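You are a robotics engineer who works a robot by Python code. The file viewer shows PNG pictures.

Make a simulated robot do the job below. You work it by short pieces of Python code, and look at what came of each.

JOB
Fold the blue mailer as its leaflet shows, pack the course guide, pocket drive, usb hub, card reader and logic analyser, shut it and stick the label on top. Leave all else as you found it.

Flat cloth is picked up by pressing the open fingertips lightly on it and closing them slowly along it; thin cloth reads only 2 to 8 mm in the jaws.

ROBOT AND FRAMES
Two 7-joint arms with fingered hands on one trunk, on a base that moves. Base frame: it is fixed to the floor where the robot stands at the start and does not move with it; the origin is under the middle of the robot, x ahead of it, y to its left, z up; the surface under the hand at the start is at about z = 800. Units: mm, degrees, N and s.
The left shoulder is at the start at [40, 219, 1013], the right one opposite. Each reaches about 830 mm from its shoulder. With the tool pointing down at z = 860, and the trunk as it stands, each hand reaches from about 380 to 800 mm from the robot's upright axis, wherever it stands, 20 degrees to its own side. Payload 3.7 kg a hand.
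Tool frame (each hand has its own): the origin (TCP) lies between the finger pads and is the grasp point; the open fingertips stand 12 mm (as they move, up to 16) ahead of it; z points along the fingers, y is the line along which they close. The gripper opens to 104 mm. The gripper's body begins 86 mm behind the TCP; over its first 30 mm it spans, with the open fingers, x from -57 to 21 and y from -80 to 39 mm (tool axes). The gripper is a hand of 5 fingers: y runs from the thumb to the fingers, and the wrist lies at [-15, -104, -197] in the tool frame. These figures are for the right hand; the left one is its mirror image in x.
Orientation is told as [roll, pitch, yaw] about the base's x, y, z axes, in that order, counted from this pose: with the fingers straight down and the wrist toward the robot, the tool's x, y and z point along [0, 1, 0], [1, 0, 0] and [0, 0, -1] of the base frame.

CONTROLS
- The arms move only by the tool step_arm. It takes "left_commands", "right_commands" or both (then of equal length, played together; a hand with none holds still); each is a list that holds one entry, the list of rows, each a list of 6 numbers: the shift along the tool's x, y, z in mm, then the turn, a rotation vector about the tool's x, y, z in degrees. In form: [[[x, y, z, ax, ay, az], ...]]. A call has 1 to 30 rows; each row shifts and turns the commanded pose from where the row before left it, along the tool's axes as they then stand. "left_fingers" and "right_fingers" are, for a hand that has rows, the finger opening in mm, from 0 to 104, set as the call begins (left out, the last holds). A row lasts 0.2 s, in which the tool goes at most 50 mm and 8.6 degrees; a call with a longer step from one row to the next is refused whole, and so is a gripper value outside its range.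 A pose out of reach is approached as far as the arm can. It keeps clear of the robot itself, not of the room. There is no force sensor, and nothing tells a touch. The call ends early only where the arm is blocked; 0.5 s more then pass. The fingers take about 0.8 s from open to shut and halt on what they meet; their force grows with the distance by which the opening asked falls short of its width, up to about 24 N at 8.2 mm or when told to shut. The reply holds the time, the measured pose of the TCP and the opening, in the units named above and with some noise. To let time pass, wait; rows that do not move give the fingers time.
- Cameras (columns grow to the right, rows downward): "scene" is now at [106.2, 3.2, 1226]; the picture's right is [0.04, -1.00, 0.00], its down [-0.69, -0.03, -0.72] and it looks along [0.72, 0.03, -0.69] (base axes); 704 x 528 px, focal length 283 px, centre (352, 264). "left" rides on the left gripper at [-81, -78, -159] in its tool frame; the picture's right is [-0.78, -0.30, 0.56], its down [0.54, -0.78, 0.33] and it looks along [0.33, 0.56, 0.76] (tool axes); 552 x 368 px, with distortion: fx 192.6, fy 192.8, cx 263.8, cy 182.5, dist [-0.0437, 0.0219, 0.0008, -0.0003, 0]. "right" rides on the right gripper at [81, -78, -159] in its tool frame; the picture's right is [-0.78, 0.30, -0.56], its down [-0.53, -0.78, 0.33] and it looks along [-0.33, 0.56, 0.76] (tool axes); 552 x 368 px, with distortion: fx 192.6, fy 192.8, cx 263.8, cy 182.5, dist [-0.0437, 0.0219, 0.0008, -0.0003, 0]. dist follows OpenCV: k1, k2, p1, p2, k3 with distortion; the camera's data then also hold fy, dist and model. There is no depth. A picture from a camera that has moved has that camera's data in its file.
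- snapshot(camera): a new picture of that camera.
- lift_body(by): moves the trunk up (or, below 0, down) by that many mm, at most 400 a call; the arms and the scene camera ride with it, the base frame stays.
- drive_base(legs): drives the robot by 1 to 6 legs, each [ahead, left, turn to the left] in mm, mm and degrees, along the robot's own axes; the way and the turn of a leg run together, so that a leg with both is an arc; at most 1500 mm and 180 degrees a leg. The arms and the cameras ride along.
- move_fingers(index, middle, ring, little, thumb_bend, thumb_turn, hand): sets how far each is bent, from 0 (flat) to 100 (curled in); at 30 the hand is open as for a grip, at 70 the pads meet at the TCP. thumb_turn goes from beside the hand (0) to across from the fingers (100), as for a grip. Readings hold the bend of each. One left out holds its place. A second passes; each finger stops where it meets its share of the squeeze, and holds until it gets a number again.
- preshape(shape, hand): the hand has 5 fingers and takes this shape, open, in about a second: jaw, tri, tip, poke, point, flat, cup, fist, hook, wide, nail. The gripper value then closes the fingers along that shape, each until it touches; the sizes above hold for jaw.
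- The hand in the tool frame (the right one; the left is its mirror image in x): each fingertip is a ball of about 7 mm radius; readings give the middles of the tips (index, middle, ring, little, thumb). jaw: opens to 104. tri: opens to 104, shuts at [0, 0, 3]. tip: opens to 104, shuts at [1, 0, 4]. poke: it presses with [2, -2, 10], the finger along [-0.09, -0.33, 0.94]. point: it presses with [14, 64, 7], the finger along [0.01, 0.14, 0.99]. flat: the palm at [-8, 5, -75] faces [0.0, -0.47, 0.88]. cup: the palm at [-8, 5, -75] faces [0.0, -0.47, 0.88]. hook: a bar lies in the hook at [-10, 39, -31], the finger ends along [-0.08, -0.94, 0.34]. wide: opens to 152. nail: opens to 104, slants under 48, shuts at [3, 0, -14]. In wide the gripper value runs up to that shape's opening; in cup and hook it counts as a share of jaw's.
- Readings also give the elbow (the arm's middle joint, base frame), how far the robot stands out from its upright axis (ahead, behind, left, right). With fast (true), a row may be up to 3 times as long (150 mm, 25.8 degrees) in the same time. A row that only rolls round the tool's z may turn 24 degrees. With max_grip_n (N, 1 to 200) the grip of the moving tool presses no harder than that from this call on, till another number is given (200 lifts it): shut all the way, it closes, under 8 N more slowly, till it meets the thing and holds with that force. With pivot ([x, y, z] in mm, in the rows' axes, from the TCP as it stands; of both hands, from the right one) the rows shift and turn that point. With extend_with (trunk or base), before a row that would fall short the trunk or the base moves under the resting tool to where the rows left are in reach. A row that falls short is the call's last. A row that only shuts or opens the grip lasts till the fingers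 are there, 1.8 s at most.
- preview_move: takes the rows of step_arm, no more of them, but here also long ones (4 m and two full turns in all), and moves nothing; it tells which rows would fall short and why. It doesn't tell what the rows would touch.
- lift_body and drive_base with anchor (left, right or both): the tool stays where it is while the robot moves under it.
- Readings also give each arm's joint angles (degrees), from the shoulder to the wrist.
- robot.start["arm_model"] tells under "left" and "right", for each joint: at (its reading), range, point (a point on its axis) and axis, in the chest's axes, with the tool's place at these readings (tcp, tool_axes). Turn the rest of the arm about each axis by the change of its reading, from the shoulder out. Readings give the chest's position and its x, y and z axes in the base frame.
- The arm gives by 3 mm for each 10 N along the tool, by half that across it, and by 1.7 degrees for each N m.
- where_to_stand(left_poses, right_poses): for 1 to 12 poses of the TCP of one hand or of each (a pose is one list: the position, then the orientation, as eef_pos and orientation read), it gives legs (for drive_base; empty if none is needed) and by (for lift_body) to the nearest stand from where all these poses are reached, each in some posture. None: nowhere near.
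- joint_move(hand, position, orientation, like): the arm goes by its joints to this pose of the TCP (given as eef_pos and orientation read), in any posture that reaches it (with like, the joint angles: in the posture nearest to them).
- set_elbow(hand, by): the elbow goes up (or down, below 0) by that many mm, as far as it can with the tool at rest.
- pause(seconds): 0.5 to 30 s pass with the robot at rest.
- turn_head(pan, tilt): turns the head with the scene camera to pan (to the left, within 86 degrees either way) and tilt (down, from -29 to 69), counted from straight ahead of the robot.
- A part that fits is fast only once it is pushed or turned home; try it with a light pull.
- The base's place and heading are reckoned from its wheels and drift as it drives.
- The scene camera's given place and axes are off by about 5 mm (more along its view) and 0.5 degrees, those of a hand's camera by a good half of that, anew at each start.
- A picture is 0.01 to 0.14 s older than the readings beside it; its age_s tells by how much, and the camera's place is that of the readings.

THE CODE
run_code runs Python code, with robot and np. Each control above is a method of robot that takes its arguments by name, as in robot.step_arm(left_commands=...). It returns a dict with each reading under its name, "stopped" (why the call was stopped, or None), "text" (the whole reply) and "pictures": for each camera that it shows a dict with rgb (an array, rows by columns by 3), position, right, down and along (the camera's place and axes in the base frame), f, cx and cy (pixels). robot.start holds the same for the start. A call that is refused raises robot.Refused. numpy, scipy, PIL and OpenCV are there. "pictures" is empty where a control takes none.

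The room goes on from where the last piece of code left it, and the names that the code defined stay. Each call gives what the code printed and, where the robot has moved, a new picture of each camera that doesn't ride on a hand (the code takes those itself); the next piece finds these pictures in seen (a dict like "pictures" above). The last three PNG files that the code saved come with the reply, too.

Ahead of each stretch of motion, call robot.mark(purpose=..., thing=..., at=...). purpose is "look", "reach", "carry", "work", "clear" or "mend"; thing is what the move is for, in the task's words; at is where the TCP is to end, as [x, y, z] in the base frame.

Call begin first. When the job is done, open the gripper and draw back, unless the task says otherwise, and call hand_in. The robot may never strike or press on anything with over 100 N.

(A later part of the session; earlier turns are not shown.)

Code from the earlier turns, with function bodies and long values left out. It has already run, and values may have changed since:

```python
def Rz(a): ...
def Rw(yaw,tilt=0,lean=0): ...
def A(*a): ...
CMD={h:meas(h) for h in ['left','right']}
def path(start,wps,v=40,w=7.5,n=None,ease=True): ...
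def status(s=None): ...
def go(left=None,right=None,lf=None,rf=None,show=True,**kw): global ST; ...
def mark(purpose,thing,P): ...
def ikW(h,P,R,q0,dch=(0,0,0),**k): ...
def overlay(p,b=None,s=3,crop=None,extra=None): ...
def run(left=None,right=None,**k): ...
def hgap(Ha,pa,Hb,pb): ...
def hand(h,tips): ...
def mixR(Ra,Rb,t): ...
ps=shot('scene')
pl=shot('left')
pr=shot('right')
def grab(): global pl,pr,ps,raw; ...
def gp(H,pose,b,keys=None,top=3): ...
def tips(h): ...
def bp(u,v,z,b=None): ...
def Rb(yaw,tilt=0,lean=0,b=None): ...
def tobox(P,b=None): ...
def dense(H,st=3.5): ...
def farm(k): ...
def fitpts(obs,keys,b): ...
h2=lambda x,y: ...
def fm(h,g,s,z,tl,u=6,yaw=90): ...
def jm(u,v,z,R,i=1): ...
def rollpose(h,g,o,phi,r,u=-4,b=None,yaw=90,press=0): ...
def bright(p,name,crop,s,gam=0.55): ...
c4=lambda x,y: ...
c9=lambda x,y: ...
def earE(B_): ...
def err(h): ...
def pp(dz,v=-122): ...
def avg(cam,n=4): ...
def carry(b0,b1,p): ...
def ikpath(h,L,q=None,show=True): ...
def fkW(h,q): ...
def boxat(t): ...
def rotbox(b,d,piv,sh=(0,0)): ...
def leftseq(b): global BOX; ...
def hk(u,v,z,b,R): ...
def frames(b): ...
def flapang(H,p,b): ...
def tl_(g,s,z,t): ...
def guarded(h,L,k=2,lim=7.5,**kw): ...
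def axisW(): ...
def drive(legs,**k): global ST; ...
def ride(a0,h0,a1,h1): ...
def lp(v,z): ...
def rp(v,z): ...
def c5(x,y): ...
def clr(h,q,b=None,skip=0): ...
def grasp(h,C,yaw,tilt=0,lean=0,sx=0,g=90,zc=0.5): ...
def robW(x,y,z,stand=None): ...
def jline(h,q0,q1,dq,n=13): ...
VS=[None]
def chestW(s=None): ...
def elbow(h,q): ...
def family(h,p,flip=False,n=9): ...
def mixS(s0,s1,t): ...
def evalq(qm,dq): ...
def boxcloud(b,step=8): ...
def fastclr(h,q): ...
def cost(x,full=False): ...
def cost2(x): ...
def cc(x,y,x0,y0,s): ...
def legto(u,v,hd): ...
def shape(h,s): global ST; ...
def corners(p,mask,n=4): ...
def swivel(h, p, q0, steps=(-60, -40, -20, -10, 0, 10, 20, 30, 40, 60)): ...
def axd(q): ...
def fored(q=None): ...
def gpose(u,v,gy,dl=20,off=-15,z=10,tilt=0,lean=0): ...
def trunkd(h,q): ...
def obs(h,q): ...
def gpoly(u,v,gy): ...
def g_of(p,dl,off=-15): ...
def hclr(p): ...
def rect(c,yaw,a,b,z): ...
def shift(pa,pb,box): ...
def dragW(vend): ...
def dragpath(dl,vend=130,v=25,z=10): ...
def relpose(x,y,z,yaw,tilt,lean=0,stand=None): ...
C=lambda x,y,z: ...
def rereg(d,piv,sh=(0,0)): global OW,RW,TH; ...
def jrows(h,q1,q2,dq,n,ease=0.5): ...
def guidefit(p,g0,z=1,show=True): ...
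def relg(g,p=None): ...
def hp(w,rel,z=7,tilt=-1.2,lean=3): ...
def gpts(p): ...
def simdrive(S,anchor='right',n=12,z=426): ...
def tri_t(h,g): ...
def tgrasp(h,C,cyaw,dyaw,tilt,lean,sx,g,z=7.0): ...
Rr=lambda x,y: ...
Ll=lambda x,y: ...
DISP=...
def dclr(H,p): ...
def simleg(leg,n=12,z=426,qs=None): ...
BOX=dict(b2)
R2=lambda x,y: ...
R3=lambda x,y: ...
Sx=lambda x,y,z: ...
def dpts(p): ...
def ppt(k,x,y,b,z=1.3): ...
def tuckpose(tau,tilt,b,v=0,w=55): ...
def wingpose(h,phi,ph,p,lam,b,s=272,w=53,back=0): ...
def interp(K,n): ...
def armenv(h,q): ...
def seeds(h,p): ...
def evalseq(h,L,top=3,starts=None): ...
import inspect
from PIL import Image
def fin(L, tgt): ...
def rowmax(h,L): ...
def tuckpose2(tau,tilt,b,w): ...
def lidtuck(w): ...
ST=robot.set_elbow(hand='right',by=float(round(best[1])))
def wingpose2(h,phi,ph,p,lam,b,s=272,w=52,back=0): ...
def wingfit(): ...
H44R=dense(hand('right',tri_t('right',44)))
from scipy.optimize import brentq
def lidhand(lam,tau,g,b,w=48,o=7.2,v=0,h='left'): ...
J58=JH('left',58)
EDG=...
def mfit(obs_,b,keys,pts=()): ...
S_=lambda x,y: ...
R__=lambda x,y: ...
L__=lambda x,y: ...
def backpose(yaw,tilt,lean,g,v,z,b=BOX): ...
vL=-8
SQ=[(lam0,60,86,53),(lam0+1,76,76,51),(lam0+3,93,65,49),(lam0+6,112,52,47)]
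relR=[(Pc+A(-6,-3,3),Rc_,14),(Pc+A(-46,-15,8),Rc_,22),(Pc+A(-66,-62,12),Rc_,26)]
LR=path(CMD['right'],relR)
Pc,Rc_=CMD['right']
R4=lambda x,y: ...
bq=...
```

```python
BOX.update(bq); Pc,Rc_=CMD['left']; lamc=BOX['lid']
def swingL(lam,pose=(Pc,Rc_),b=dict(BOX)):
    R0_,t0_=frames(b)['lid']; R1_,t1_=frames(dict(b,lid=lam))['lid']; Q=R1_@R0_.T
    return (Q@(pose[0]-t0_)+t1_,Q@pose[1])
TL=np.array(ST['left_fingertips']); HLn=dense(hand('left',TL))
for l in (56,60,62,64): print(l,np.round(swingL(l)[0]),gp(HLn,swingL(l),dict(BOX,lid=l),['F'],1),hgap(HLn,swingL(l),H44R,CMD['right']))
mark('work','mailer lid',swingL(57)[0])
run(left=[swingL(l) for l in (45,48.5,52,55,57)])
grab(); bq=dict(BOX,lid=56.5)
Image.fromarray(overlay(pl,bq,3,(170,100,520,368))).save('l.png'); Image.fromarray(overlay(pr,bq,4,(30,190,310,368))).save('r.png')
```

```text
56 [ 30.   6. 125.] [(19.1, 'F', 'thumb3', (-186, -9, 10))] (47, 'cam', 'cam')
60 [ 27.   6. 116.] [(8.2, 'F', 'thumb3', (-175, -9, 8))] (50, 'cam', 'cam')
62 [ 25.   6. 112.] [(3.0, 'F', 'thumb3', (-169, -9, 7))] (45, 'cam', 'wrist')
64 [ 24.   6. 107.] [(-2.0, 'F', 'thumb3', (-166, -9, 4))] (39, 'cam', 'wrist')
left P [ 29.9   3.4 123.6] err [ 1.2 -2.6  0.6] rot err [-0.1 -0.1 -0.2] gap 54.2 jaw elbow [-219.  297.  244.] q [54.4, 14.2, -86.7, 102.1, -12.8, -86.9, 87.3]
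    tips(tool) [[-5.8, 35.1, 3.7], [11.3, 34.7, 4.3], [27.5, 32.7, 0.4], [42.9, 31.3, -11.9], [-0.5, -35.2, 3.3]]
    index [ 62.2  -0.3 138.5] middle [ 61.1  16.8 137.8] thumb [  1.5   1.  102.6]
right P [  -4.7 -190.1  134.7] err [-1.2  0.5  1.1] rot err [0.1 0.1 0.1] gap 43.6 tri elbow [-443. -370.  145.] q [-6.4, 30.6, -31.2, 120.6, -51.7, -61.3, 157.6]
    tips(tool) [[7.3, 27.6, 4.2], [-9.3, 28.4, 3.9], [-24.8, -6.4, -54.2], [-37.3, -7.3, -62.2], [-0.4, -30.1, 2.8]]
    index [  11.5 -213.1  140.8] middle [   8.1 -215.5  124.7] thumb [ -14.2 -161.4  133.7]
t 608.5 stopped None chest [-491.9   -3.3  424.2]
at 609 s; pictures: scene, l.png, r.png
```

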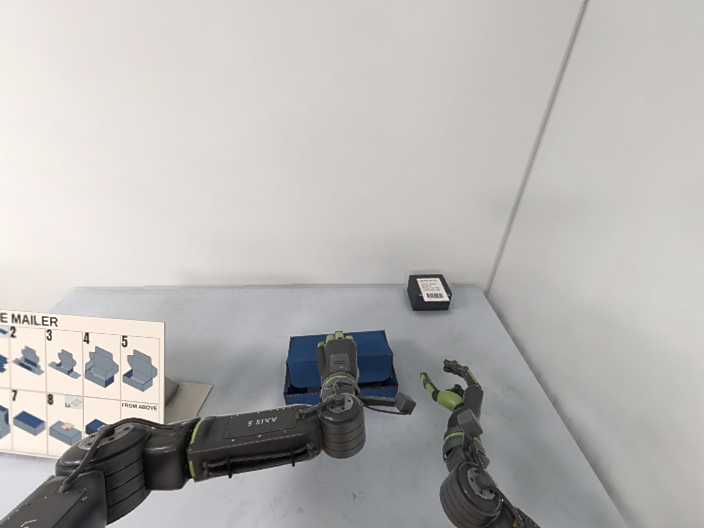

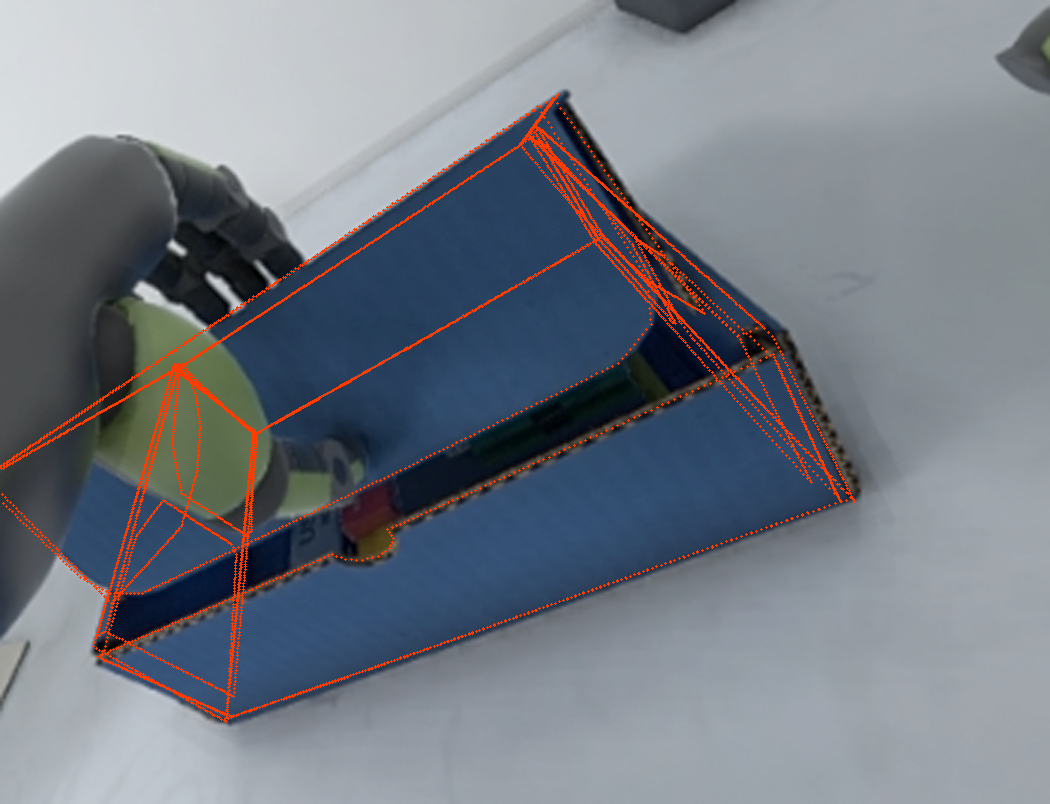

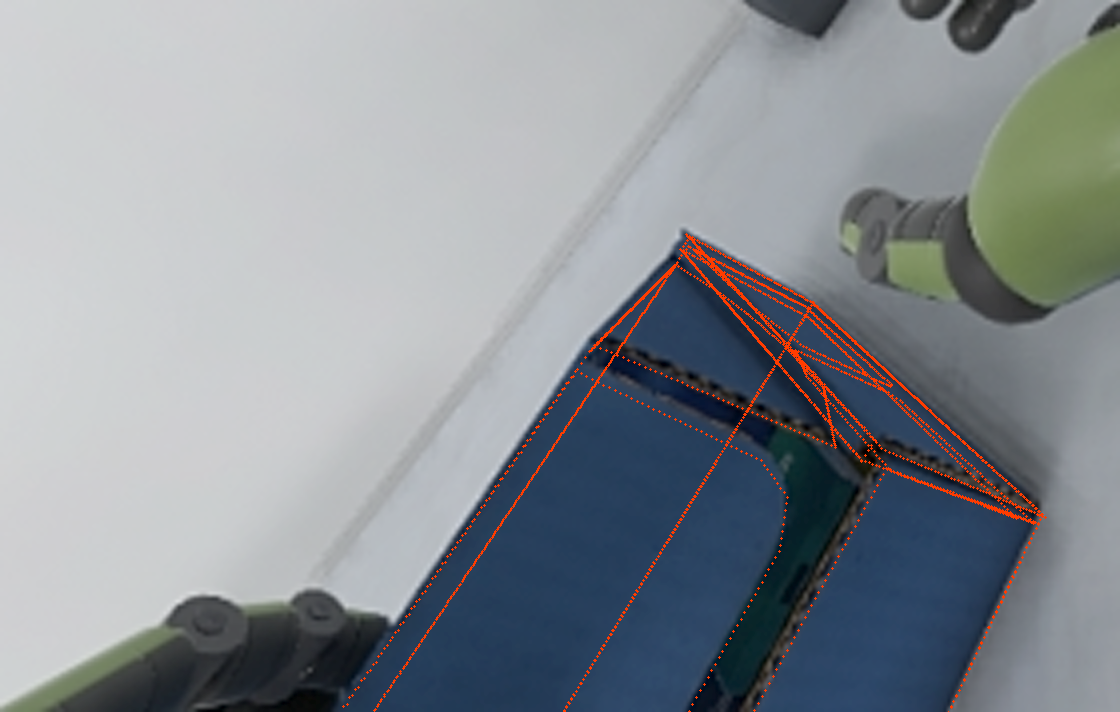

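```python
TL=np.array(ST['left_fingertips']); HLn=dense(hand('left',TL)); ftL=(TL[0]+TL[1])/2; thL=TL[4]
def closeL(lam,zt=86):
    P,R=swingL(lam); F_=P+R@ftL
    tl=np.degrees(np.arctan2((Rz(-BOX['yaw'])@R[:,2])[0],-R[2,2]))
    fz=lambda t:(F_+Rb(0,t)@(thL-ftL))[2]-zt
    if fz(tl)<0: tl=brentq(fz,-30,tl)
    tl=max(tl,-1); R=Rb(0,tl); return (F_-R@ftL,R),tl
LS_=(59.5,62,64.5,67,70,73,76,79,82,84.5,86)
LL=[closeL(l)[0] for l in LS_]
Q=ikpath('left',LL,show=False)
for l,p,q in zip(LS_,LL,Q): print(l,np.round(p[0]),round(closeL(l)[1]),np.round(tobox(p[0]+p[1]@ftL)),np.round(tobox(p[0]+p[1]@thL)),gp(HLn,p,dict(BOX,lid=l),['F'],1),hgap(HLn,p,H44R,CMD['right'])[0],np.round(q))
print(rowmax('left',LL))
mark('work','mailer lid',LL[-1][0])
run(left=LL[:5])
grab(); bq=dict(BOX,lid=69,tuck=102)
Image.fromarray(overlay(pl,bq,3,(170,100,520,368))).save('l.png'); bright(pr,'r.png',(30,190,310,368),4,0.6)
```

```text
59.5 [ 27.   6. 117.] 33 [-21.  -6. 133.] [-80.  -9.  95.] [(11.3, 'F', 'thumb3', (-178, -9, 10))] 49 [ 53.  14. -88. 101. -17. -87.  89.]
62 [ 25.   6. 112.] 36 [-23.  -6. 129.] [-81.  -9.  88.] [(4.8, 'F', 'thumb3', (-171, -9, 8))] 45 [ 52.  14. -90. 101. -21. -87.  91.]
64.5 [ 23.   6. 108.] 34 [-26.  -6. 125.] [-84.  -9.  86.] [(1.2, 'F', 'thumb3', (-169, -9, 5))] 46 [ 52.  14. -89. 101. -19. -87.  91.]
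67 [ 19.   5. 106.] 30 [-28.  -6. 120.] [-89.  -9.  86.] [(1.0, 'F', 'thumb3', (-169, -9, 0))] 49 [ 53.  14. -88. 102. -13. -87.  88.]
70 [ 16.   5. 104.] 25 [-30.  -6. 115.] [-94.  -9.  86.] [(2.9, 'F', 'thumb3', (-169, -9, -5))] 48 [ 53.  14. -85. 102.  -7. -87.  86.]
73 [ 14.   5. 101.] 20 [-32.  -6. 109.] [-98.  -9.  86.] [(5.6, 'F', 'thumb3', (-170, -9, -9))] 49 [ 54.  14. -83. 101.  -1. -87.  83.]
76 [12.  5. 98.] 15 [-33.  -6. 103.] [-101.   -9.   86.] [(8.1, 'F', 'thumb3', (-170, -9, -12))] 53 [ 55.  14. -81. 100.   5. -87.  81.]
79 [10.  5. 95.] 10 [-34.  -6.  98.] [-103.   -9.   86.] [(10.1, 'F', 'thumb3', (-170, -9, -14))] 60 [ 55.  13. -79.  99.  10. -87.  79.]
82 [ 9.  5. 93.] 5 [-35.  -6.  92.] [-105.   -9.   86.] [(11.6, 'F', 'thumb3', (-170, -9, -16))] 69 [ 56.  12. -77.  97.  16. -87.  76.]
84.5 [ 9.  5. 90.] 1 [-36.  -6.  87.] [-106.   -9.   86.] [(12.2, 'F', 'thumb3', (-170, -9, -17))] 77 [ 56.  12. -75.  94.  20. -88.  74.]
86 [ 9.  5. 89.] -1 [-36.  -6.  84.] [-106.   -9.   86.] [(12.4, 'F', 'thumb3', (-170, -9, -17))] 83 [ 57.  11. -75.  93.  23. -88.  73.]
(np.float64(5.9), np.float64(5.0))
left P [ 16.6   2.8 102.7] err [ 0.4 -2.3 -1. ] rot err [ 0.  -0.3 -0.2] gap 49.0 jaw elbow [-226.  292.  241.] q [53.3, 13.7, -85.5, 101.7, -7.8, -87.2, 85.9]
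    tips(tool) [[-6.1, 32.8, 3.7], [11.0, 34.0, 3.0], [27.9, 32.3, -0.2], [42.4, 28.3, -12.7], [0.1, -30.0, 2.5]]
    index [ 48.2  -1.2 113.2] middle [ 47.9  16.  114.4] thumb [-9.5  1.1 87.8]
right P [  -4.7 -189.7  134.7] err [-1.2  0.9  1.1] rot err [0.1 0.1 0.1] gap 43.6 tri elbow [-440. -373.  147.] q [-6.4, 30.5, -31.2, 120.4, -51.9, -61.2, 157.8]
    tips(tool) [[7.3, 27.6, 4.2], [-9.3, 28.4, 3.9], [-24.8, -6.4, -54.2], [-37.3, -7.3, -62.2], [-0.4, -30.1, 2.8]]
    index [  11.6 -212.8  140.8] middle [   8.1 -215.1  124.7] thumb [ -14.2 -161.   133.7]
t 610.0 stopped None chest [-491.9   -3.3  426. ]
at 610 s; pictures: scene, l.png, r.png
```

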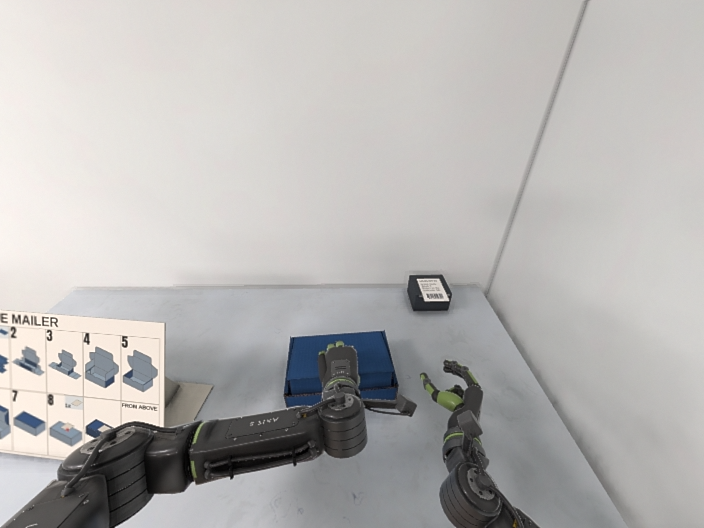

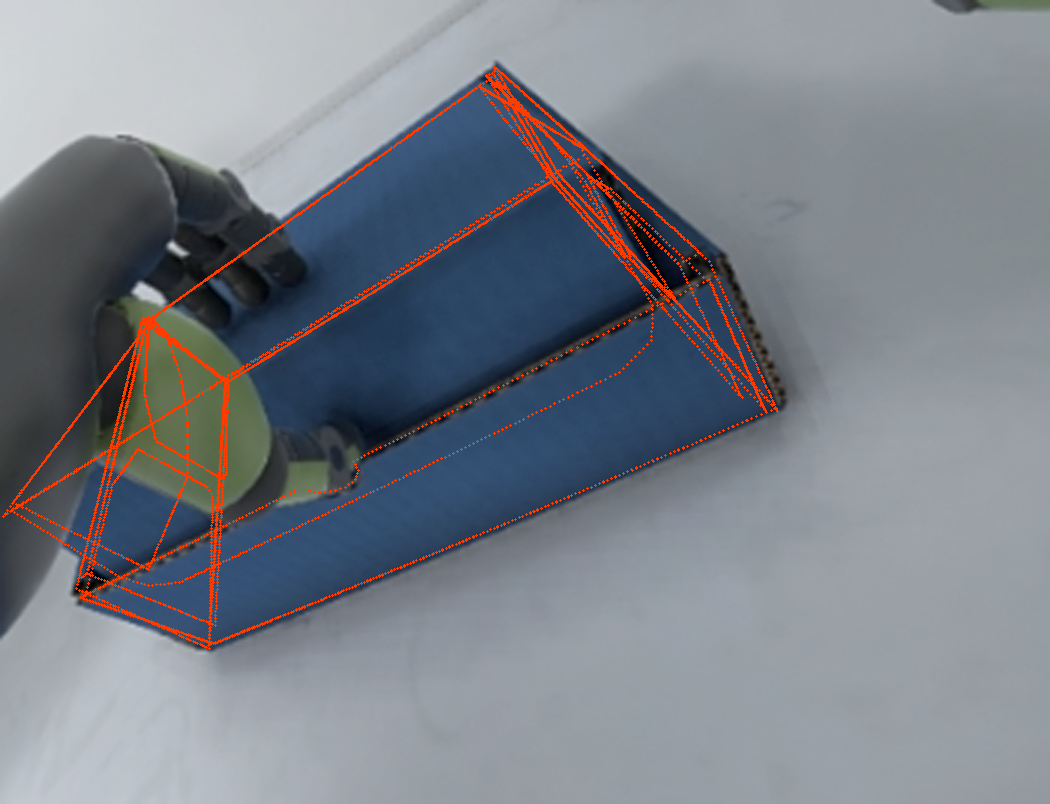

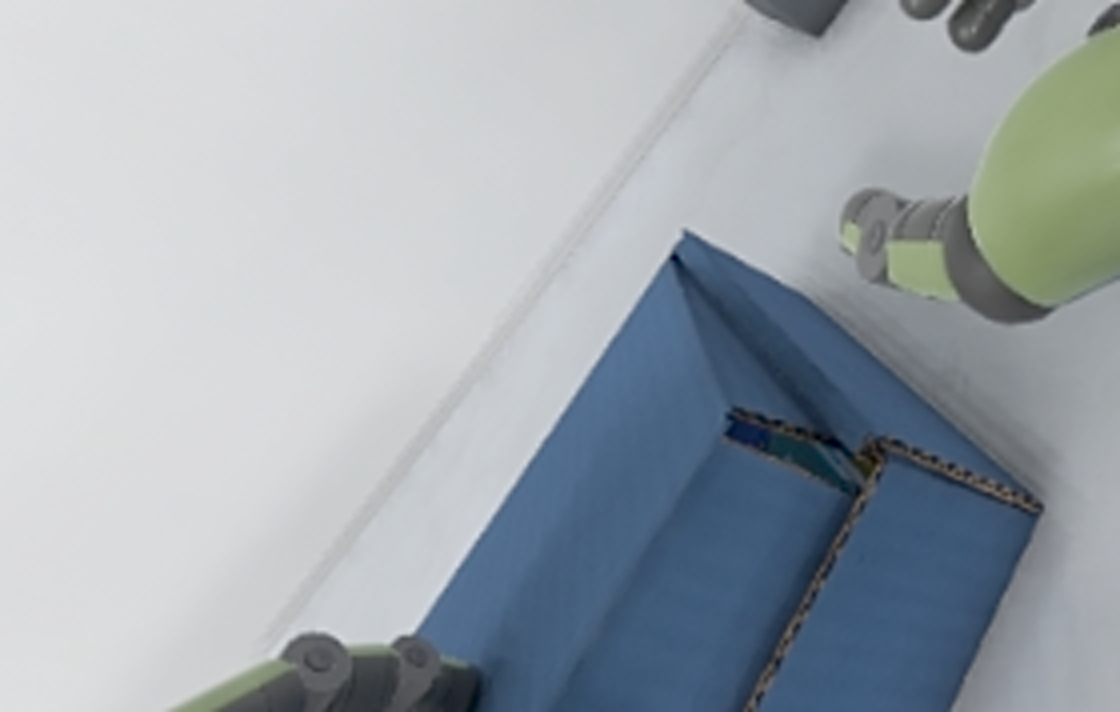

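```python
run(left=LL[5:])
grab(); bq=dict(BOX,lid=85,tuck=90)
bright(pl,'l.png',(170,70,520,340),3,0.6); bright(pr,'r.png',(80,210,310,368),5,0.6); bright(ps,'s.png',(250,290,450,430),5,0.7)
```

```text
left P [ 9.3  2.1 90.6] err [ 0.8 -2.4  2. ] rot err [0.1 0.  0. ] gap 52.1 jaw elbow [-205.  279.  256.] q [56.7, 11.1, -74.4, 92.9, 22.7, -88.1, 72.6]
    tips(tool) [[-6.3, 34.1, 3.8], [11.4, 31.7, 3.7], [26.9, 32.8, 0.1], [42.9, 35.6, -11.9], [-0.3, -34.5, 3.4]]
    index [43.7 -1.8 86.2] middle [40.1 15.7 86.4] thumb [-25.1  -0.7  87.8]
right P [  -4.7 -190.1  134.7] err [-1.2  0.5  1.1] rot err [0.1 0.1 0.1] gap 43.6 tri elbow [-440. -373.  147.] q [-6.4, 30.5, -31.2, 120.5, -51.9, -61.2, 157.8]
    tips(tool) [[7.3, 27.6, 4.2], [-9.3, 28.4, 3.9], [-24.8, -6.4, -54.2], [-37.3, -7.3, -62.2], [-0.4, -30.1, 2.8]]
    index [  11.5 -213.1  140.8] middle [   8.1 -215.5  124.7] thumb [ -14.2 -161.4  133.7]
t 611.7 stopped None chest [-492.    -3.5  425.8]
at 612 s; pictures: scene, l.png, r.png, s.png
```

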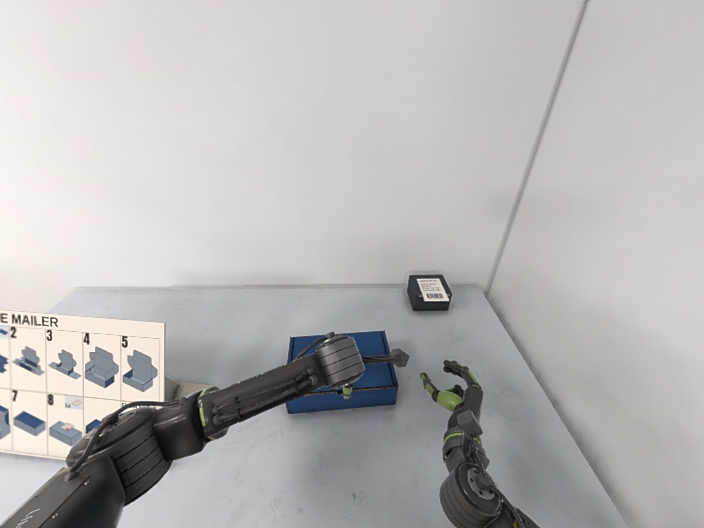

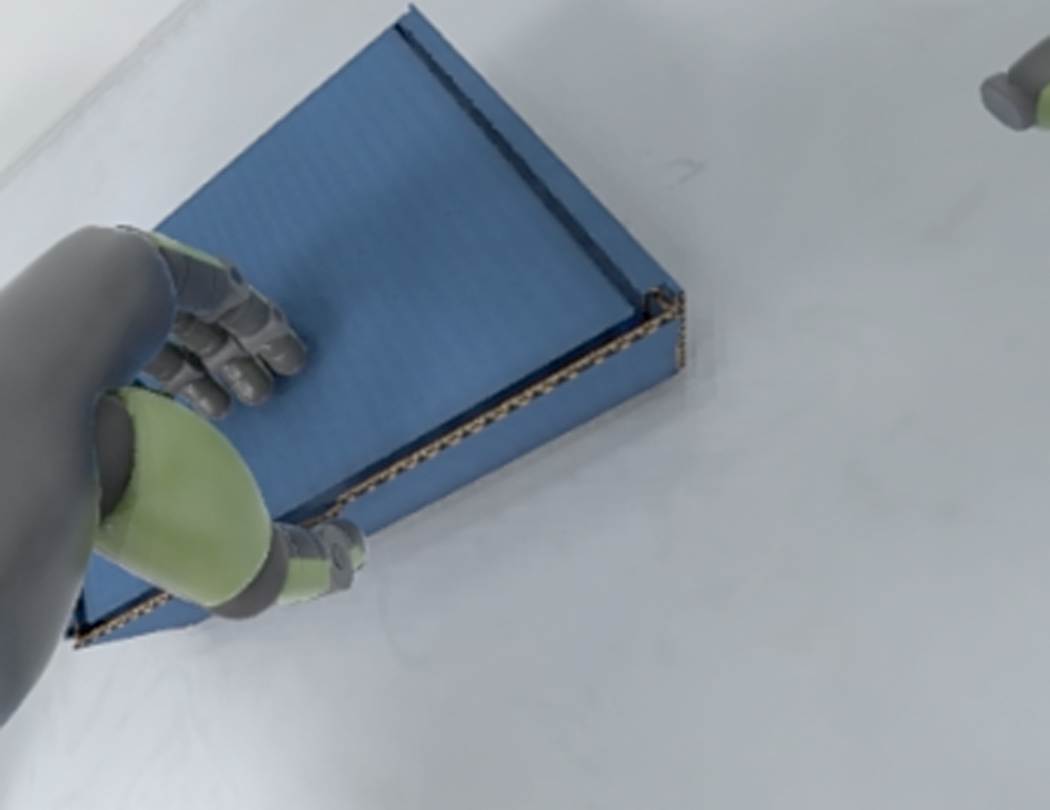

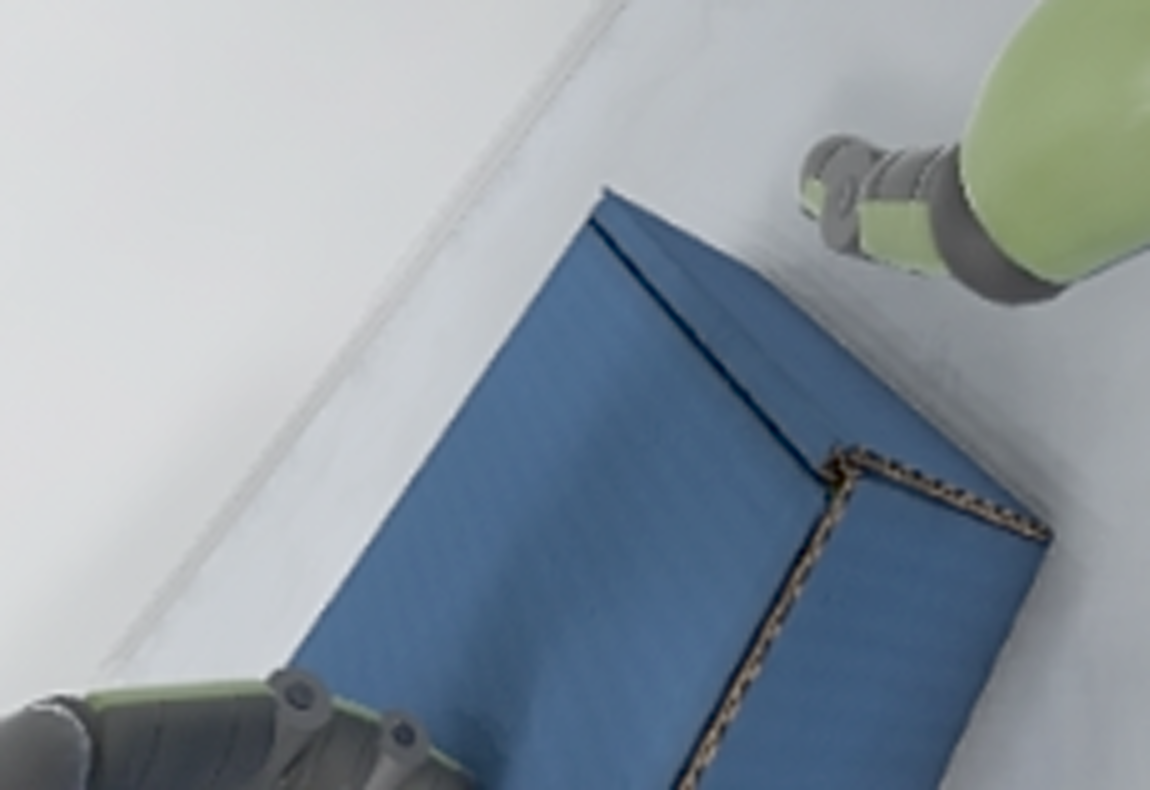

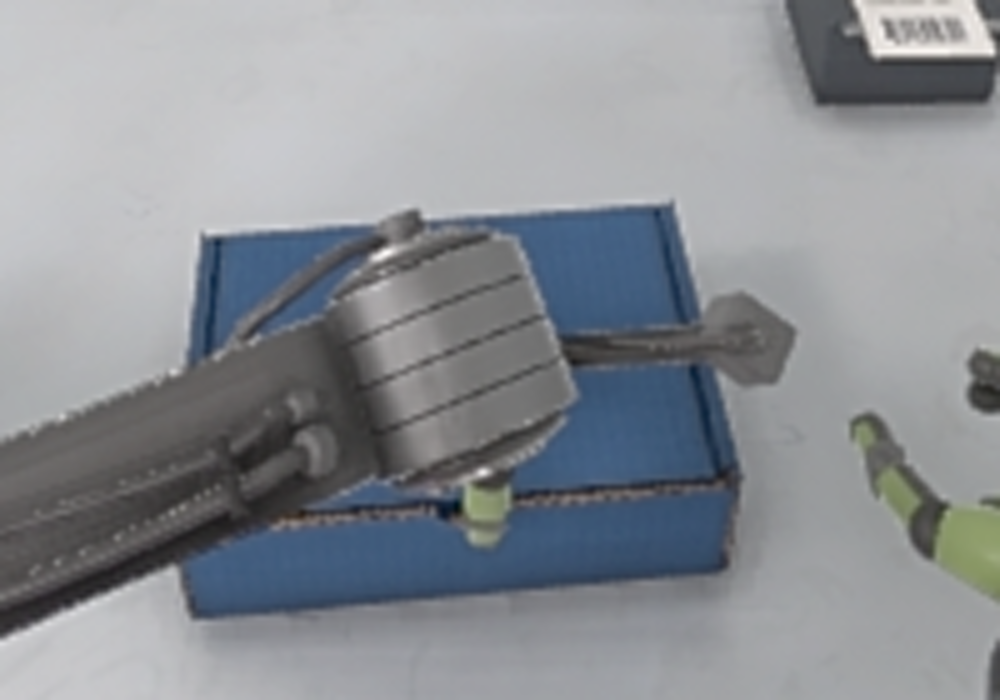

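```python
BOX.update(lid=86,tuck=88,wL=88,wR=88); BT=boxcloud(BOX)
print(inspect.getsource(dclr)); print(type(DISP))
qL=np.array(ST['left_joint angles']); qR=np.array(ST['right_joint angles'])
def labseq(tl,lean=0):
    R_=Rw(0,tl,lean); R2=Rb(0,tl,lean)
    Ls=[(A(255,-279,80),R_),(A(302,-279,76),R_),(A(262,-279,112),R_),(A(130,-150,160),R2),(bp(-45,-19,140),R2),(bp(-50,-19,102),R2)]
    return [Ls[0]]+path(Ls[0],Ls[1:],v=22)
for zc in (425,375,325):
    VS[0]=(-492,-3,4.08,zc); print('chest',zc)
    for tl in (52,60):
        Ls=labseq(tl); st=[]
        for q3 in (-50,-70,-90,-110):
            q,e=ikW('right',*Ls[0],A(30-q3*.3,40,q3,70,-60,-40,135))
            if e<.5: st.append(q)
        print(' tilt',tl); evalseq('right',Ls,4,starts=st)
VS[0]=None
```

```text
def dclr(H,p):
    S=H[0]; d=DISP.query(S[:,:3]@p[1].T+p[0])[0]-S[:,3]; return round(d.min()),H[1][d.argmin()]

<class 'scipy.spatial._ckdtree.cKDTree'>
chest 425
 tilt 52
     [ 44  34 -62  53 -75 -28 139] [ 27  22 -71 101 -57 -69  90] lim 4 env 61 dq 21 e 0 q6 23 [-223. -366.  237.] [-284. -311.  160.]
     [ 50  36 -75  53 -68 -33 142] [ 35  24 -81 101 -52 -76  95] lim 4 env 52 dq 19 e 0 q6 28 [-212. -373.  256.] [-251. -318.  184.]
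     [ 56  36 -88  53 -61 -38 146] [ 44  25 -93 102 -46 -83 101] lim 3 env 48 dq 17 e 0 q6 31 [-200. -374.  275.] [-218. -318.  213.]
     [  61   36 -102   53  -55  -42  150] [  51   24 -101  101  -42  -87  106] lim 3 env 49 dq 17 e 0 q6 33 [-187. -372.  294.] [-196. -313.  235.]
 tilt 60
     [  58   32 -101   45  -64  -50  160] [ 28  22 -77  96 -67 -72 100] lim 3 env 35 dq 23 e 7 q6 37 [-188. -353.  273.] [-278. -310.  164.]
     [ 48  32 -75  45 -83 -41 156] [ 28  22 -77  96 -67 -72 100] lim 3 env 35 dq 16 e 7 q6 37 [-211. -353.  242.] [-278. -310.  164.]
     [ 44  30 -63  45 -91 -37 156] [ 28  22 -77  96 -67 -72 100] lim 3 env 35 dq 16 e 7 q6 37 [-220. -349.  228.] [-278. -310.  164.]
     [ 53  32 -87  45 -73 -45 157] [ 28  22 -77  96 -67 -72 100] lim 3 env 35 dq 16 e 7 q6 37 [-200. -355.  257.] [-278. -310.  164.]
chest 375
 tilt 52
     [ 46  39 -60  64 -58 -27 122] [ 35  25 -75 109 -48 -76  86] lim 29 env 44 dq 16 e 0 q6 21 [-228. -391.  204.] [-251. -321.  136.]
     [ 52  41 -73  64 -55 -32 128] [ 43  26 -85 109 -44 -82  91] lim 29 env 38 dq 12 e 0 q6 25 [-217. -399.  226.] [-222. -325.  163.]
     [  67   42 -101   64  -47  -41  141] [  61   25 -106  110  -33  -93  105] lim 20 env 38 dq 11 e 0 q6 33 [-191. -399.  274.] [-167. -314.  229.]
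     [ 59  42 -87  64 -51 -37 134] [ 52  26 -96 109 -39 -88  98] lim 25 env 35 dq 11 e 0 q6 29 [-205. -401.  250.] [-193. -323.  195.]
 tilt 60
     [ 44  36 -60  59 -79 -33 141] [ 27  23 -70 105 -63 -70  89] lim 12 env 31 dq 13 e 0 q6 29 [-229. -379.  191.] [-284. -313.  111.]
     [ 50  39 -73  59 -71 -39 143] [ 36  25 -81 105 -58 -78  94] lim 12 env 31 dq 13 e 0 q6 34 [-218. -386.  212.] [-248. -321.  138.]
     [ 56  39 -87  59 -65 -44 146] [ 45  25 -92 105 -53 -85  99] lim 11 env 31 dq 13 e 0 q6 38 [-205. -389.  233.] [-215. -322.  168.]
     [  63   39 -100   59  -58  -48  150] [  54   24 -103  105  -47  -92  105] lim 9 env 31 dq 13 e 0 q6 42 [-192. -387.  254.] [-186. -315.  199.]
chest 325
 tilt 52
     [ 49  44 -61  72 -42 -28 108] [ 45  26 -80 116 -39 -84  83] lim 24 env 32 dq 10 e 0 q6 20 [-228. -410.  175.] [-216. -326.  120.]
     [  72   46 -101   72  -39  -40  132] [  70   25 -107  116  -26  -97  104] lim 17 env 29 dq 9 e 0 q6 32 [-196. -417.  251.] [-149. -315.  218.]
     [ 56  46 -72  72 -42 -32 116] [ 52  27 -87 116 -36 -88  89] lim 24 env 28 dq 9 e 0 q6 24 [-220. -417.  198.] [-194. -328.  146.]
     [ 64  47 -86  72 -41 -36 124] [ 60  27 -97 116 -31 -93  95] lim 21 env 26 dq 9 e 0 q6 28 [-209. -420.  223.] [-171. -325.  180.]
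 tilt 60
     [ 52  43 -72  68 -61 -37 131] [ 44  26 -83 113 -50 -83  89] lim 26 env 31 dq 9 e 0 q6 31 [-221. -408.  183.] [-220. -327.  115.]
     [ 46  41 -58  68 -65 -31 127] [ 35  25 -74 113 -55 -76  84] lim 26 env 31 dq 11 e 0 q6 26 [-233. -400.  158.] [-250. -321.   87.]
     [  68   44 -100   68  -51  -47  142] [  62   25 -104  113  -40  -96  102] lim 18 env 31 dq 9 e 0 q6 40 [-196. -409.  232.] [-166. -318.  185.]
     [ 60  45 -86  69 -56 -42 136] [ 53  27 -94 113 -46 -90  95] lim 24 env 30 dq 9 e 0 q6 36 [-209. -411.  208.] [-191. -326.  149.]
at 612 s; pictures: none, as the robot has not moved
```

```python
Pc,Rc_=CMD['left']
mark('work','mailer lid',Pc+A(0,0,-3.5))
go(left=[(Pc+A(0,0,-3.5),Rc_)]*3,show=False); print(err('left'),tips('left')[:2])
mark('clear','mailer lid',Pc+A(4,12,48))
go(left=path(CMD['left'],[(Pc+A(0,0,10),Rc_,7),(Pc+A(4,12,48),Rb(-8,0),20)]))
grab()
bright(pl,'l.png',(170,70,520,340),3,0.6); bright(pr,'r.png',(80,210,310,368),5,0.6); bright(ps,'s.png',(250,290,450,430),5,0.7)
```

```text
[ 1.22 -1.59  3.58] [[42.  -1.2 85.8]
 [40.6 16.6 85.6]]
left P [ 12.7  16.4 137.9] err [ 0.2 -0.2  1.3] rot err [-0.  -0.1 -0.2] gap 51.2 jaw elbow [-201.  305.  280.] q [61.1, 15.7, -71.8, 98.9, 29.4, -87.1, 64.4]
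    tips(tool) [[-5.8, 33.3, 3.9], [11.1, 32.7, 3.7], [26.9, 32.8, 0.1], [42.9, 35.6, -11.9], [-0.3, -34.5, 3.4]]
    index [ 45.5   8.2 134.1] middle [ 46.1  25.1 134.3] thumb [-21.7  18.5 134.4]
right P [  -4.7 -189.9  134.7] err [-1.2  0.7  1.1] rot err [0.1 0.1 0.1] gap 43.6 tri elbow [-440. -373.  147.] q [-6.4, 30.6, -31.2, 120.6, -51.9, -61.3, 157.7]
    tips(tool) [[7.3, 27.6, 4.2], [-9.3, 28.4, 3.9], [-24.8, -6.4, -54.2], [-37.3, -7.3, -62.2], [-0.4, -30.1, 2.8]]
    index [  11.5 -213.   140.8] middle [   8.1 -215.3  124.7] thumb [ -14.2 -161.2  133.7]
t 613.9 stopped None chest [-491.7   -2.9  424.7]
at 614 s; pictures: scene, l.png, r.png, s.png
```

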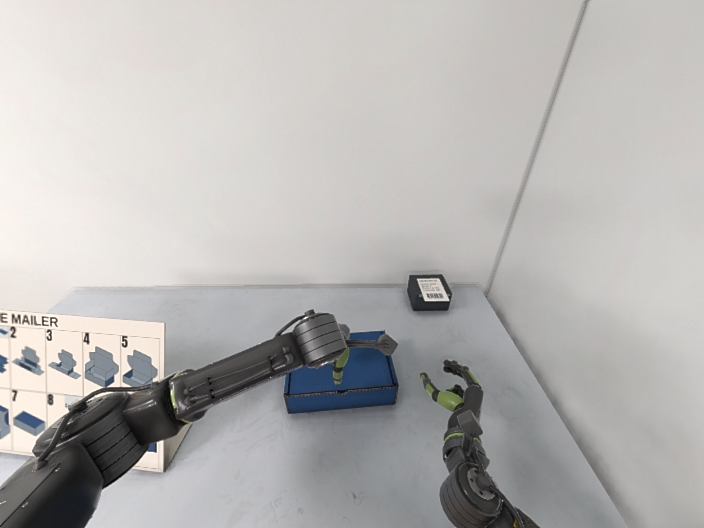

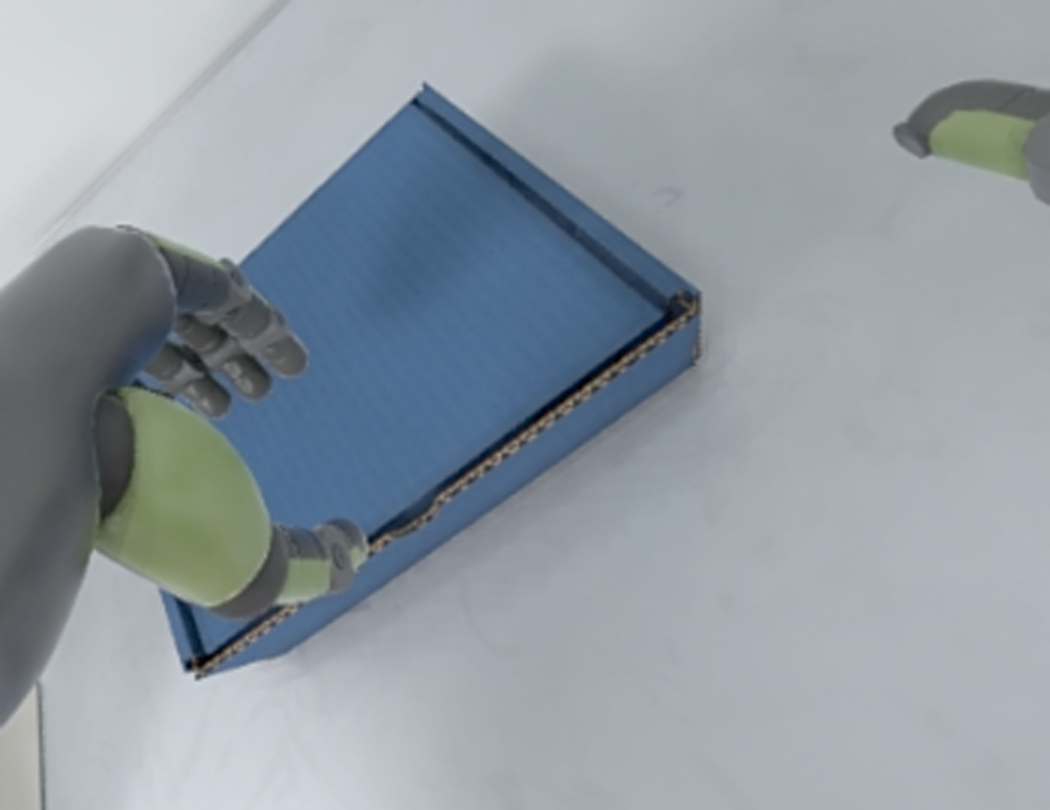

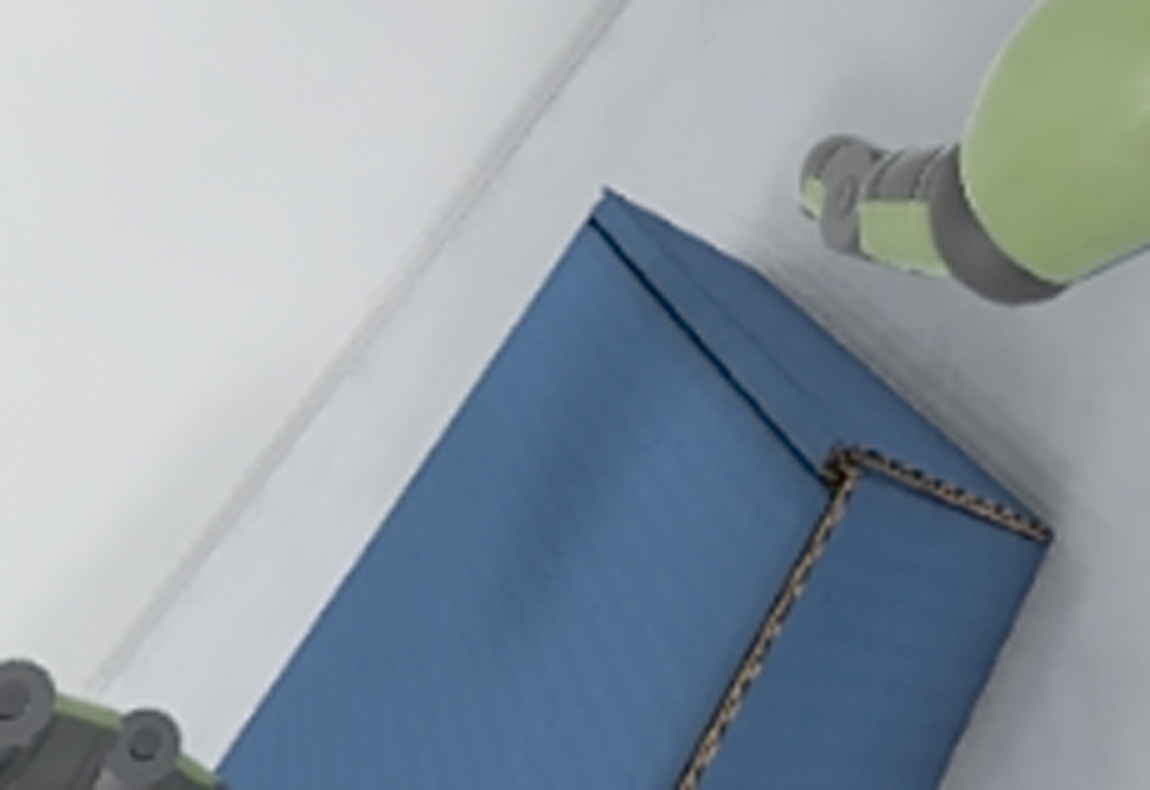

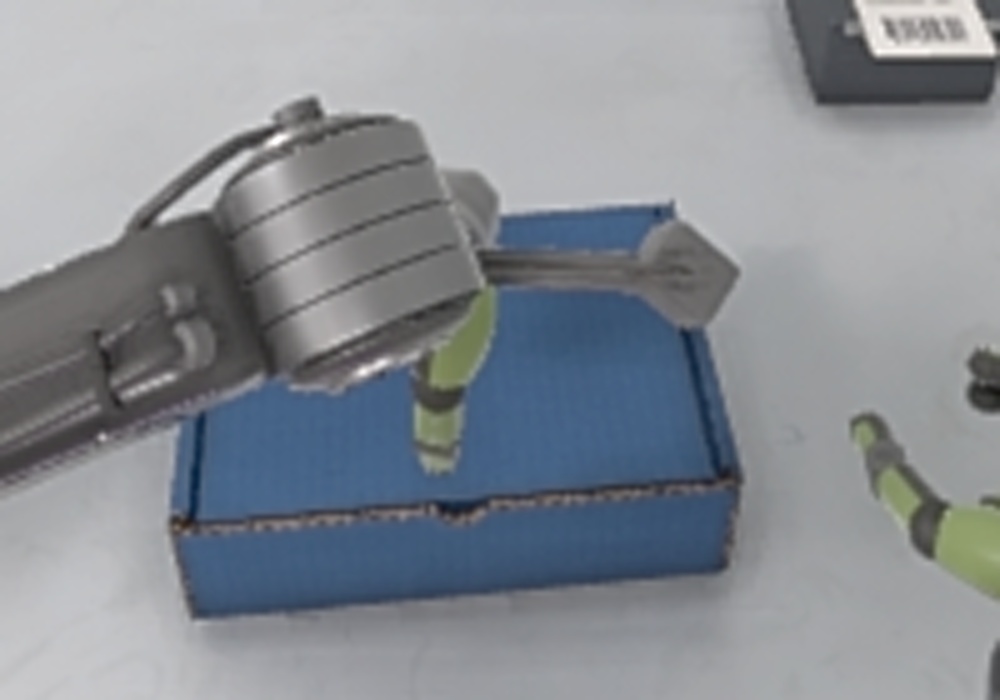

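```python
qL=np.array(ST['left_joint angles']); qR=np.array(ST['right_joint angles'])
TLT=57; DZ=80
preLab=(A(235,-279,84+DZ),Rw(0,TLT))
LR=path(CMD['right'],[(A(70,-250,150),mixR(CMD['right'][1],preLab[1],.45)),preLab],v=40,w=7.5)
QR=ikpath('right',LR,qR,show=False)
waitL=(bp(20,85,135+DZ),Rb(-55,8))
LL=path(CMD['left'],[waitL],n=len(LR))
QL=ikpath('left',LL,qL,show=False)
for p,q,p2,q2 in zip(LR,QR,LL,QL): print(np.round(p[0]),np.round(q),round(armenv('right',q)),'|',np.round(p2[0]),np.round(q2),round(armenv('left',q2)),hgap(HLn,p2,H44R,p)[0])
sw=swivel('right',LR[-1],QR[-1]); z0=elbow('right',sw[0])[2]
for k in sorted(sw):
    if k%3==0 and k>=0: print(k,np.round(sw[k]),np.round(elbow('right',sw[k])))
VS[0]=(-492,-3,4.08,425-DZ)
print('left after lowering',armenv('left',QL[-1]),clr('left',QL[-1]))
Lp=[(bp(20,85,135),Rb(-55,8)),(bp(30,-19,110),Rb(-60,8)),(bp(30,-19,88),Rb(-60,8)),(bp(-45,-19,88),Rb(-60,8))]
for p,q in zip(Lp,ikpath('left',Lp,QL[-1])): print(clr('left',q,skip=12))
VS[0]=None
```

```text
[   1. -197.  135.] [ -6.  32. -31. 120. -52. -61. 156.] 98 | [ 16.  20. 140.] [ 61.  17. -71.  99.  30. -85.  62.] 152 110
[  12. -211.  139.] [ -4.  36. -31. 119. -51. -60. 152.] 86 | [ 23.  28. 146.] [ 62.  19. -71.  99.  33. -82.  58.] 152 122
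[  24. -223.  142.] [ -2.  39. -31. 117. -50. -58. 148.] 73 | [ 29.  35. 153.] [ 63.  21. -70.  99.  36. -78.  53.] 151 135
[  39. -234.  145.] [  1.  41. -32. 115. -50. -56. 145.] 63 | [ 36.  42. 159.] [ 63.  23. -69.  99.  39. -75.  48.] 149 150
[  55. -243.  148.] [  3.  43. -33. 113. -50. -54. 141.] 55 | [ 43.  50. 166.] [ 64.  25. -68.  98.  42. -71.  42.] 146 167
[  72. -251.  150.] [  7.  45. -34. 110. -50. -52. 137.] 50 | [ 49.  57. 173.] [ 65.  26. -68.  97.  46. -68.  36.] 143 183
[  91. -257.  153.] [ 11.  46. -35. 106. -50. -50. 132.] 47 | [ 56.  64. 179.] [ 66.  28. -67.  95.  50. -65.  30.] 136 201
[ 112. -263.  155.] [ 15.  46. -37. 102. -50. -46. 128.] 47 | [ 63.  71. 186.] [ 66.  29. -66.  94.  55. -63.  23.] 130 221
[ 136. -268.  157.] [ 19.  46. -39.  97. -51. -43. 124.] 49 | [ 69.  79. 192.] [ 67.  30. -66.  91.  60. -61.  16.] 124 242
[ 162. -273.  159.] [ 24.  45. -41.  92. -52. -39. 120.] 54 | [ 76.  86. 199.] [ 68.  30. -65.  89.  66. -59.   8.] 117 240
[ 190. -276.  161.] [ 30.  44. -43.  85. -55. -34. 117.] 62 | [ 83.  93. 205.] [ 69.  31. -64.  86.  71. -58.  -0.] 110 240
[ 220. -278.  163.] [ 35.  41. -46.  77. -58. -29. 115.] 74 | [ 89. 101. 212.] [ 69.  31. -63.  82.  77. -59.  -9.] 103 241
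[ 235. -279.  164.] [ 38.  40. -46.  73. -61. -27. 115.] 82 | [ 93. 104. 215.] [ 70.  30. -62.  81.  79. -59. -13.] 100 243
0 [ 38.  40. -46.  73. -61. -27. 115.] [-257. -398.  233.]
3 [ 42.  42. -55.  73. -60. -31. 120.] [-250. -407.  251.]
6 [ 47.  44. -64.  73. -58. -34. 124.] [-242. -414.  268.]
9 [ 52.  46. -74.  73. -55. -38. 128.] [-233. -418.  285.]
12 [ 57.  47. -83.  73. -53. -41. 132.] [-225. -420.  301.]
15 [ 63.  47. -92.  73. -51. -44. 135.] [-216. -420.  318.]
18 [  68.   46. -101.   73.  -48.  -47.  139.] [-207. -418.  334.]
21 [  73.   45. -111.   73.  -45.  -50.  143.] [-198. -414.  350.]
24 [  78.   44. -120.   73.  -42.  -53.  146.] [-188. -407.  366.]
27 [  83.   41. -129.   73.  -39.  -56.  151.] [-178. -398.  381.]
30 [  87.   38. -138.   73.  -35.  -59.  155.] [-168. -386.  396.]
left after lowering 55.804467116990836 (38.8, 'oL', 'thumb')
   [ 93. 104. 135.] [ 69.  31. -62.  82.  79. -59. -12.] 0.1 dq 2
   [110.   1. 110.] [ 71.  15. -66.  69.  76. -56. -15.] 0.0 dq 16
   [110.   1.  88.] [ 69.  15. -67.  68.  75. -54. -16.] 0.0 dq 2
   [35. -4. 88.] [ 65.  23. -70.  91.  66. -55.   2.] 0.2 dq 23
(57, 'leaflet', 'fore4')
(96, 'leaflet', 'fore2')
(94, 'leaflet', 'fore2')
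(101, 'leaflet', 'fore2')
at 614 s; pictures: none, as the robot has not moved
```

```python
mark('reach','label',A(235,-279,84))
run(left=LL,right=LR,rf=32,lf=40,show=False)
grab(); rawA=raw; pA=(ps,pl,pr)
ST=robot.lift_body(by=-DZ)
for h in ('left','right'): CMD[h]=(CMD[h][0]+A(0,0,-DZ),CMD[h][1])
status()
grab()
bright(pA[2],'a.png',(130,60,430,300),3.5,0.6); bright(pr,'r.png',(130,60,430,300),3.5,0.6); bright(pl,'l.png',(0,0,552,368),2,0.6)
```

```text
left P [ 94.  104.3 134.8] err [ 1.5 -0.1 -0.2] rot err [ 0.2 -0.1  0.3] gap 40.3 jaw elbow [-215.  384.  257.] q [69.7, 30.7, -62.7, 81.3, 78.4, -58.7, -12.3]
    tips(tool) [[-5.6, 27.8, 4.1], [11.2, 27.0, 4.4], [27.1, 28.6, 0.5], [43.5, 30.0, -11.8], [0.1, -28.5, 2.7]]
    index [107.5  79.  134.5] middle [120.   90.3 134.2] thumb [ 76.5 126.  128.2]
right P [ 234.1 -278.9   86.8] err [-0.9  0.1  2.8] rot err [ 0.2  0.2 -0.1] gap 31.2 tri elbow [-259. -400.  157.] q [37.5, 40.2, -46.0, 73.6, -60.2, -26.7, 114.0]
    tips(tool) [[8.0, 23.2, 3.7], [-8.2, 23.4, 4.5], [-24.8, -6.4, -54.2], [-37.3, -7.3, -62.2], [-0.4, -23.8, 2.9]]
    index [ 249.9 -271.   104.2] middle [ 250.7 -287.2  103.9] thumb [ 223.5 -279.2   65.3]
t 618.7 stopped None chest [-491.2   -3.5  347. ]
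at 619 s; pictures: scene, a.png, r.png, l.png
```

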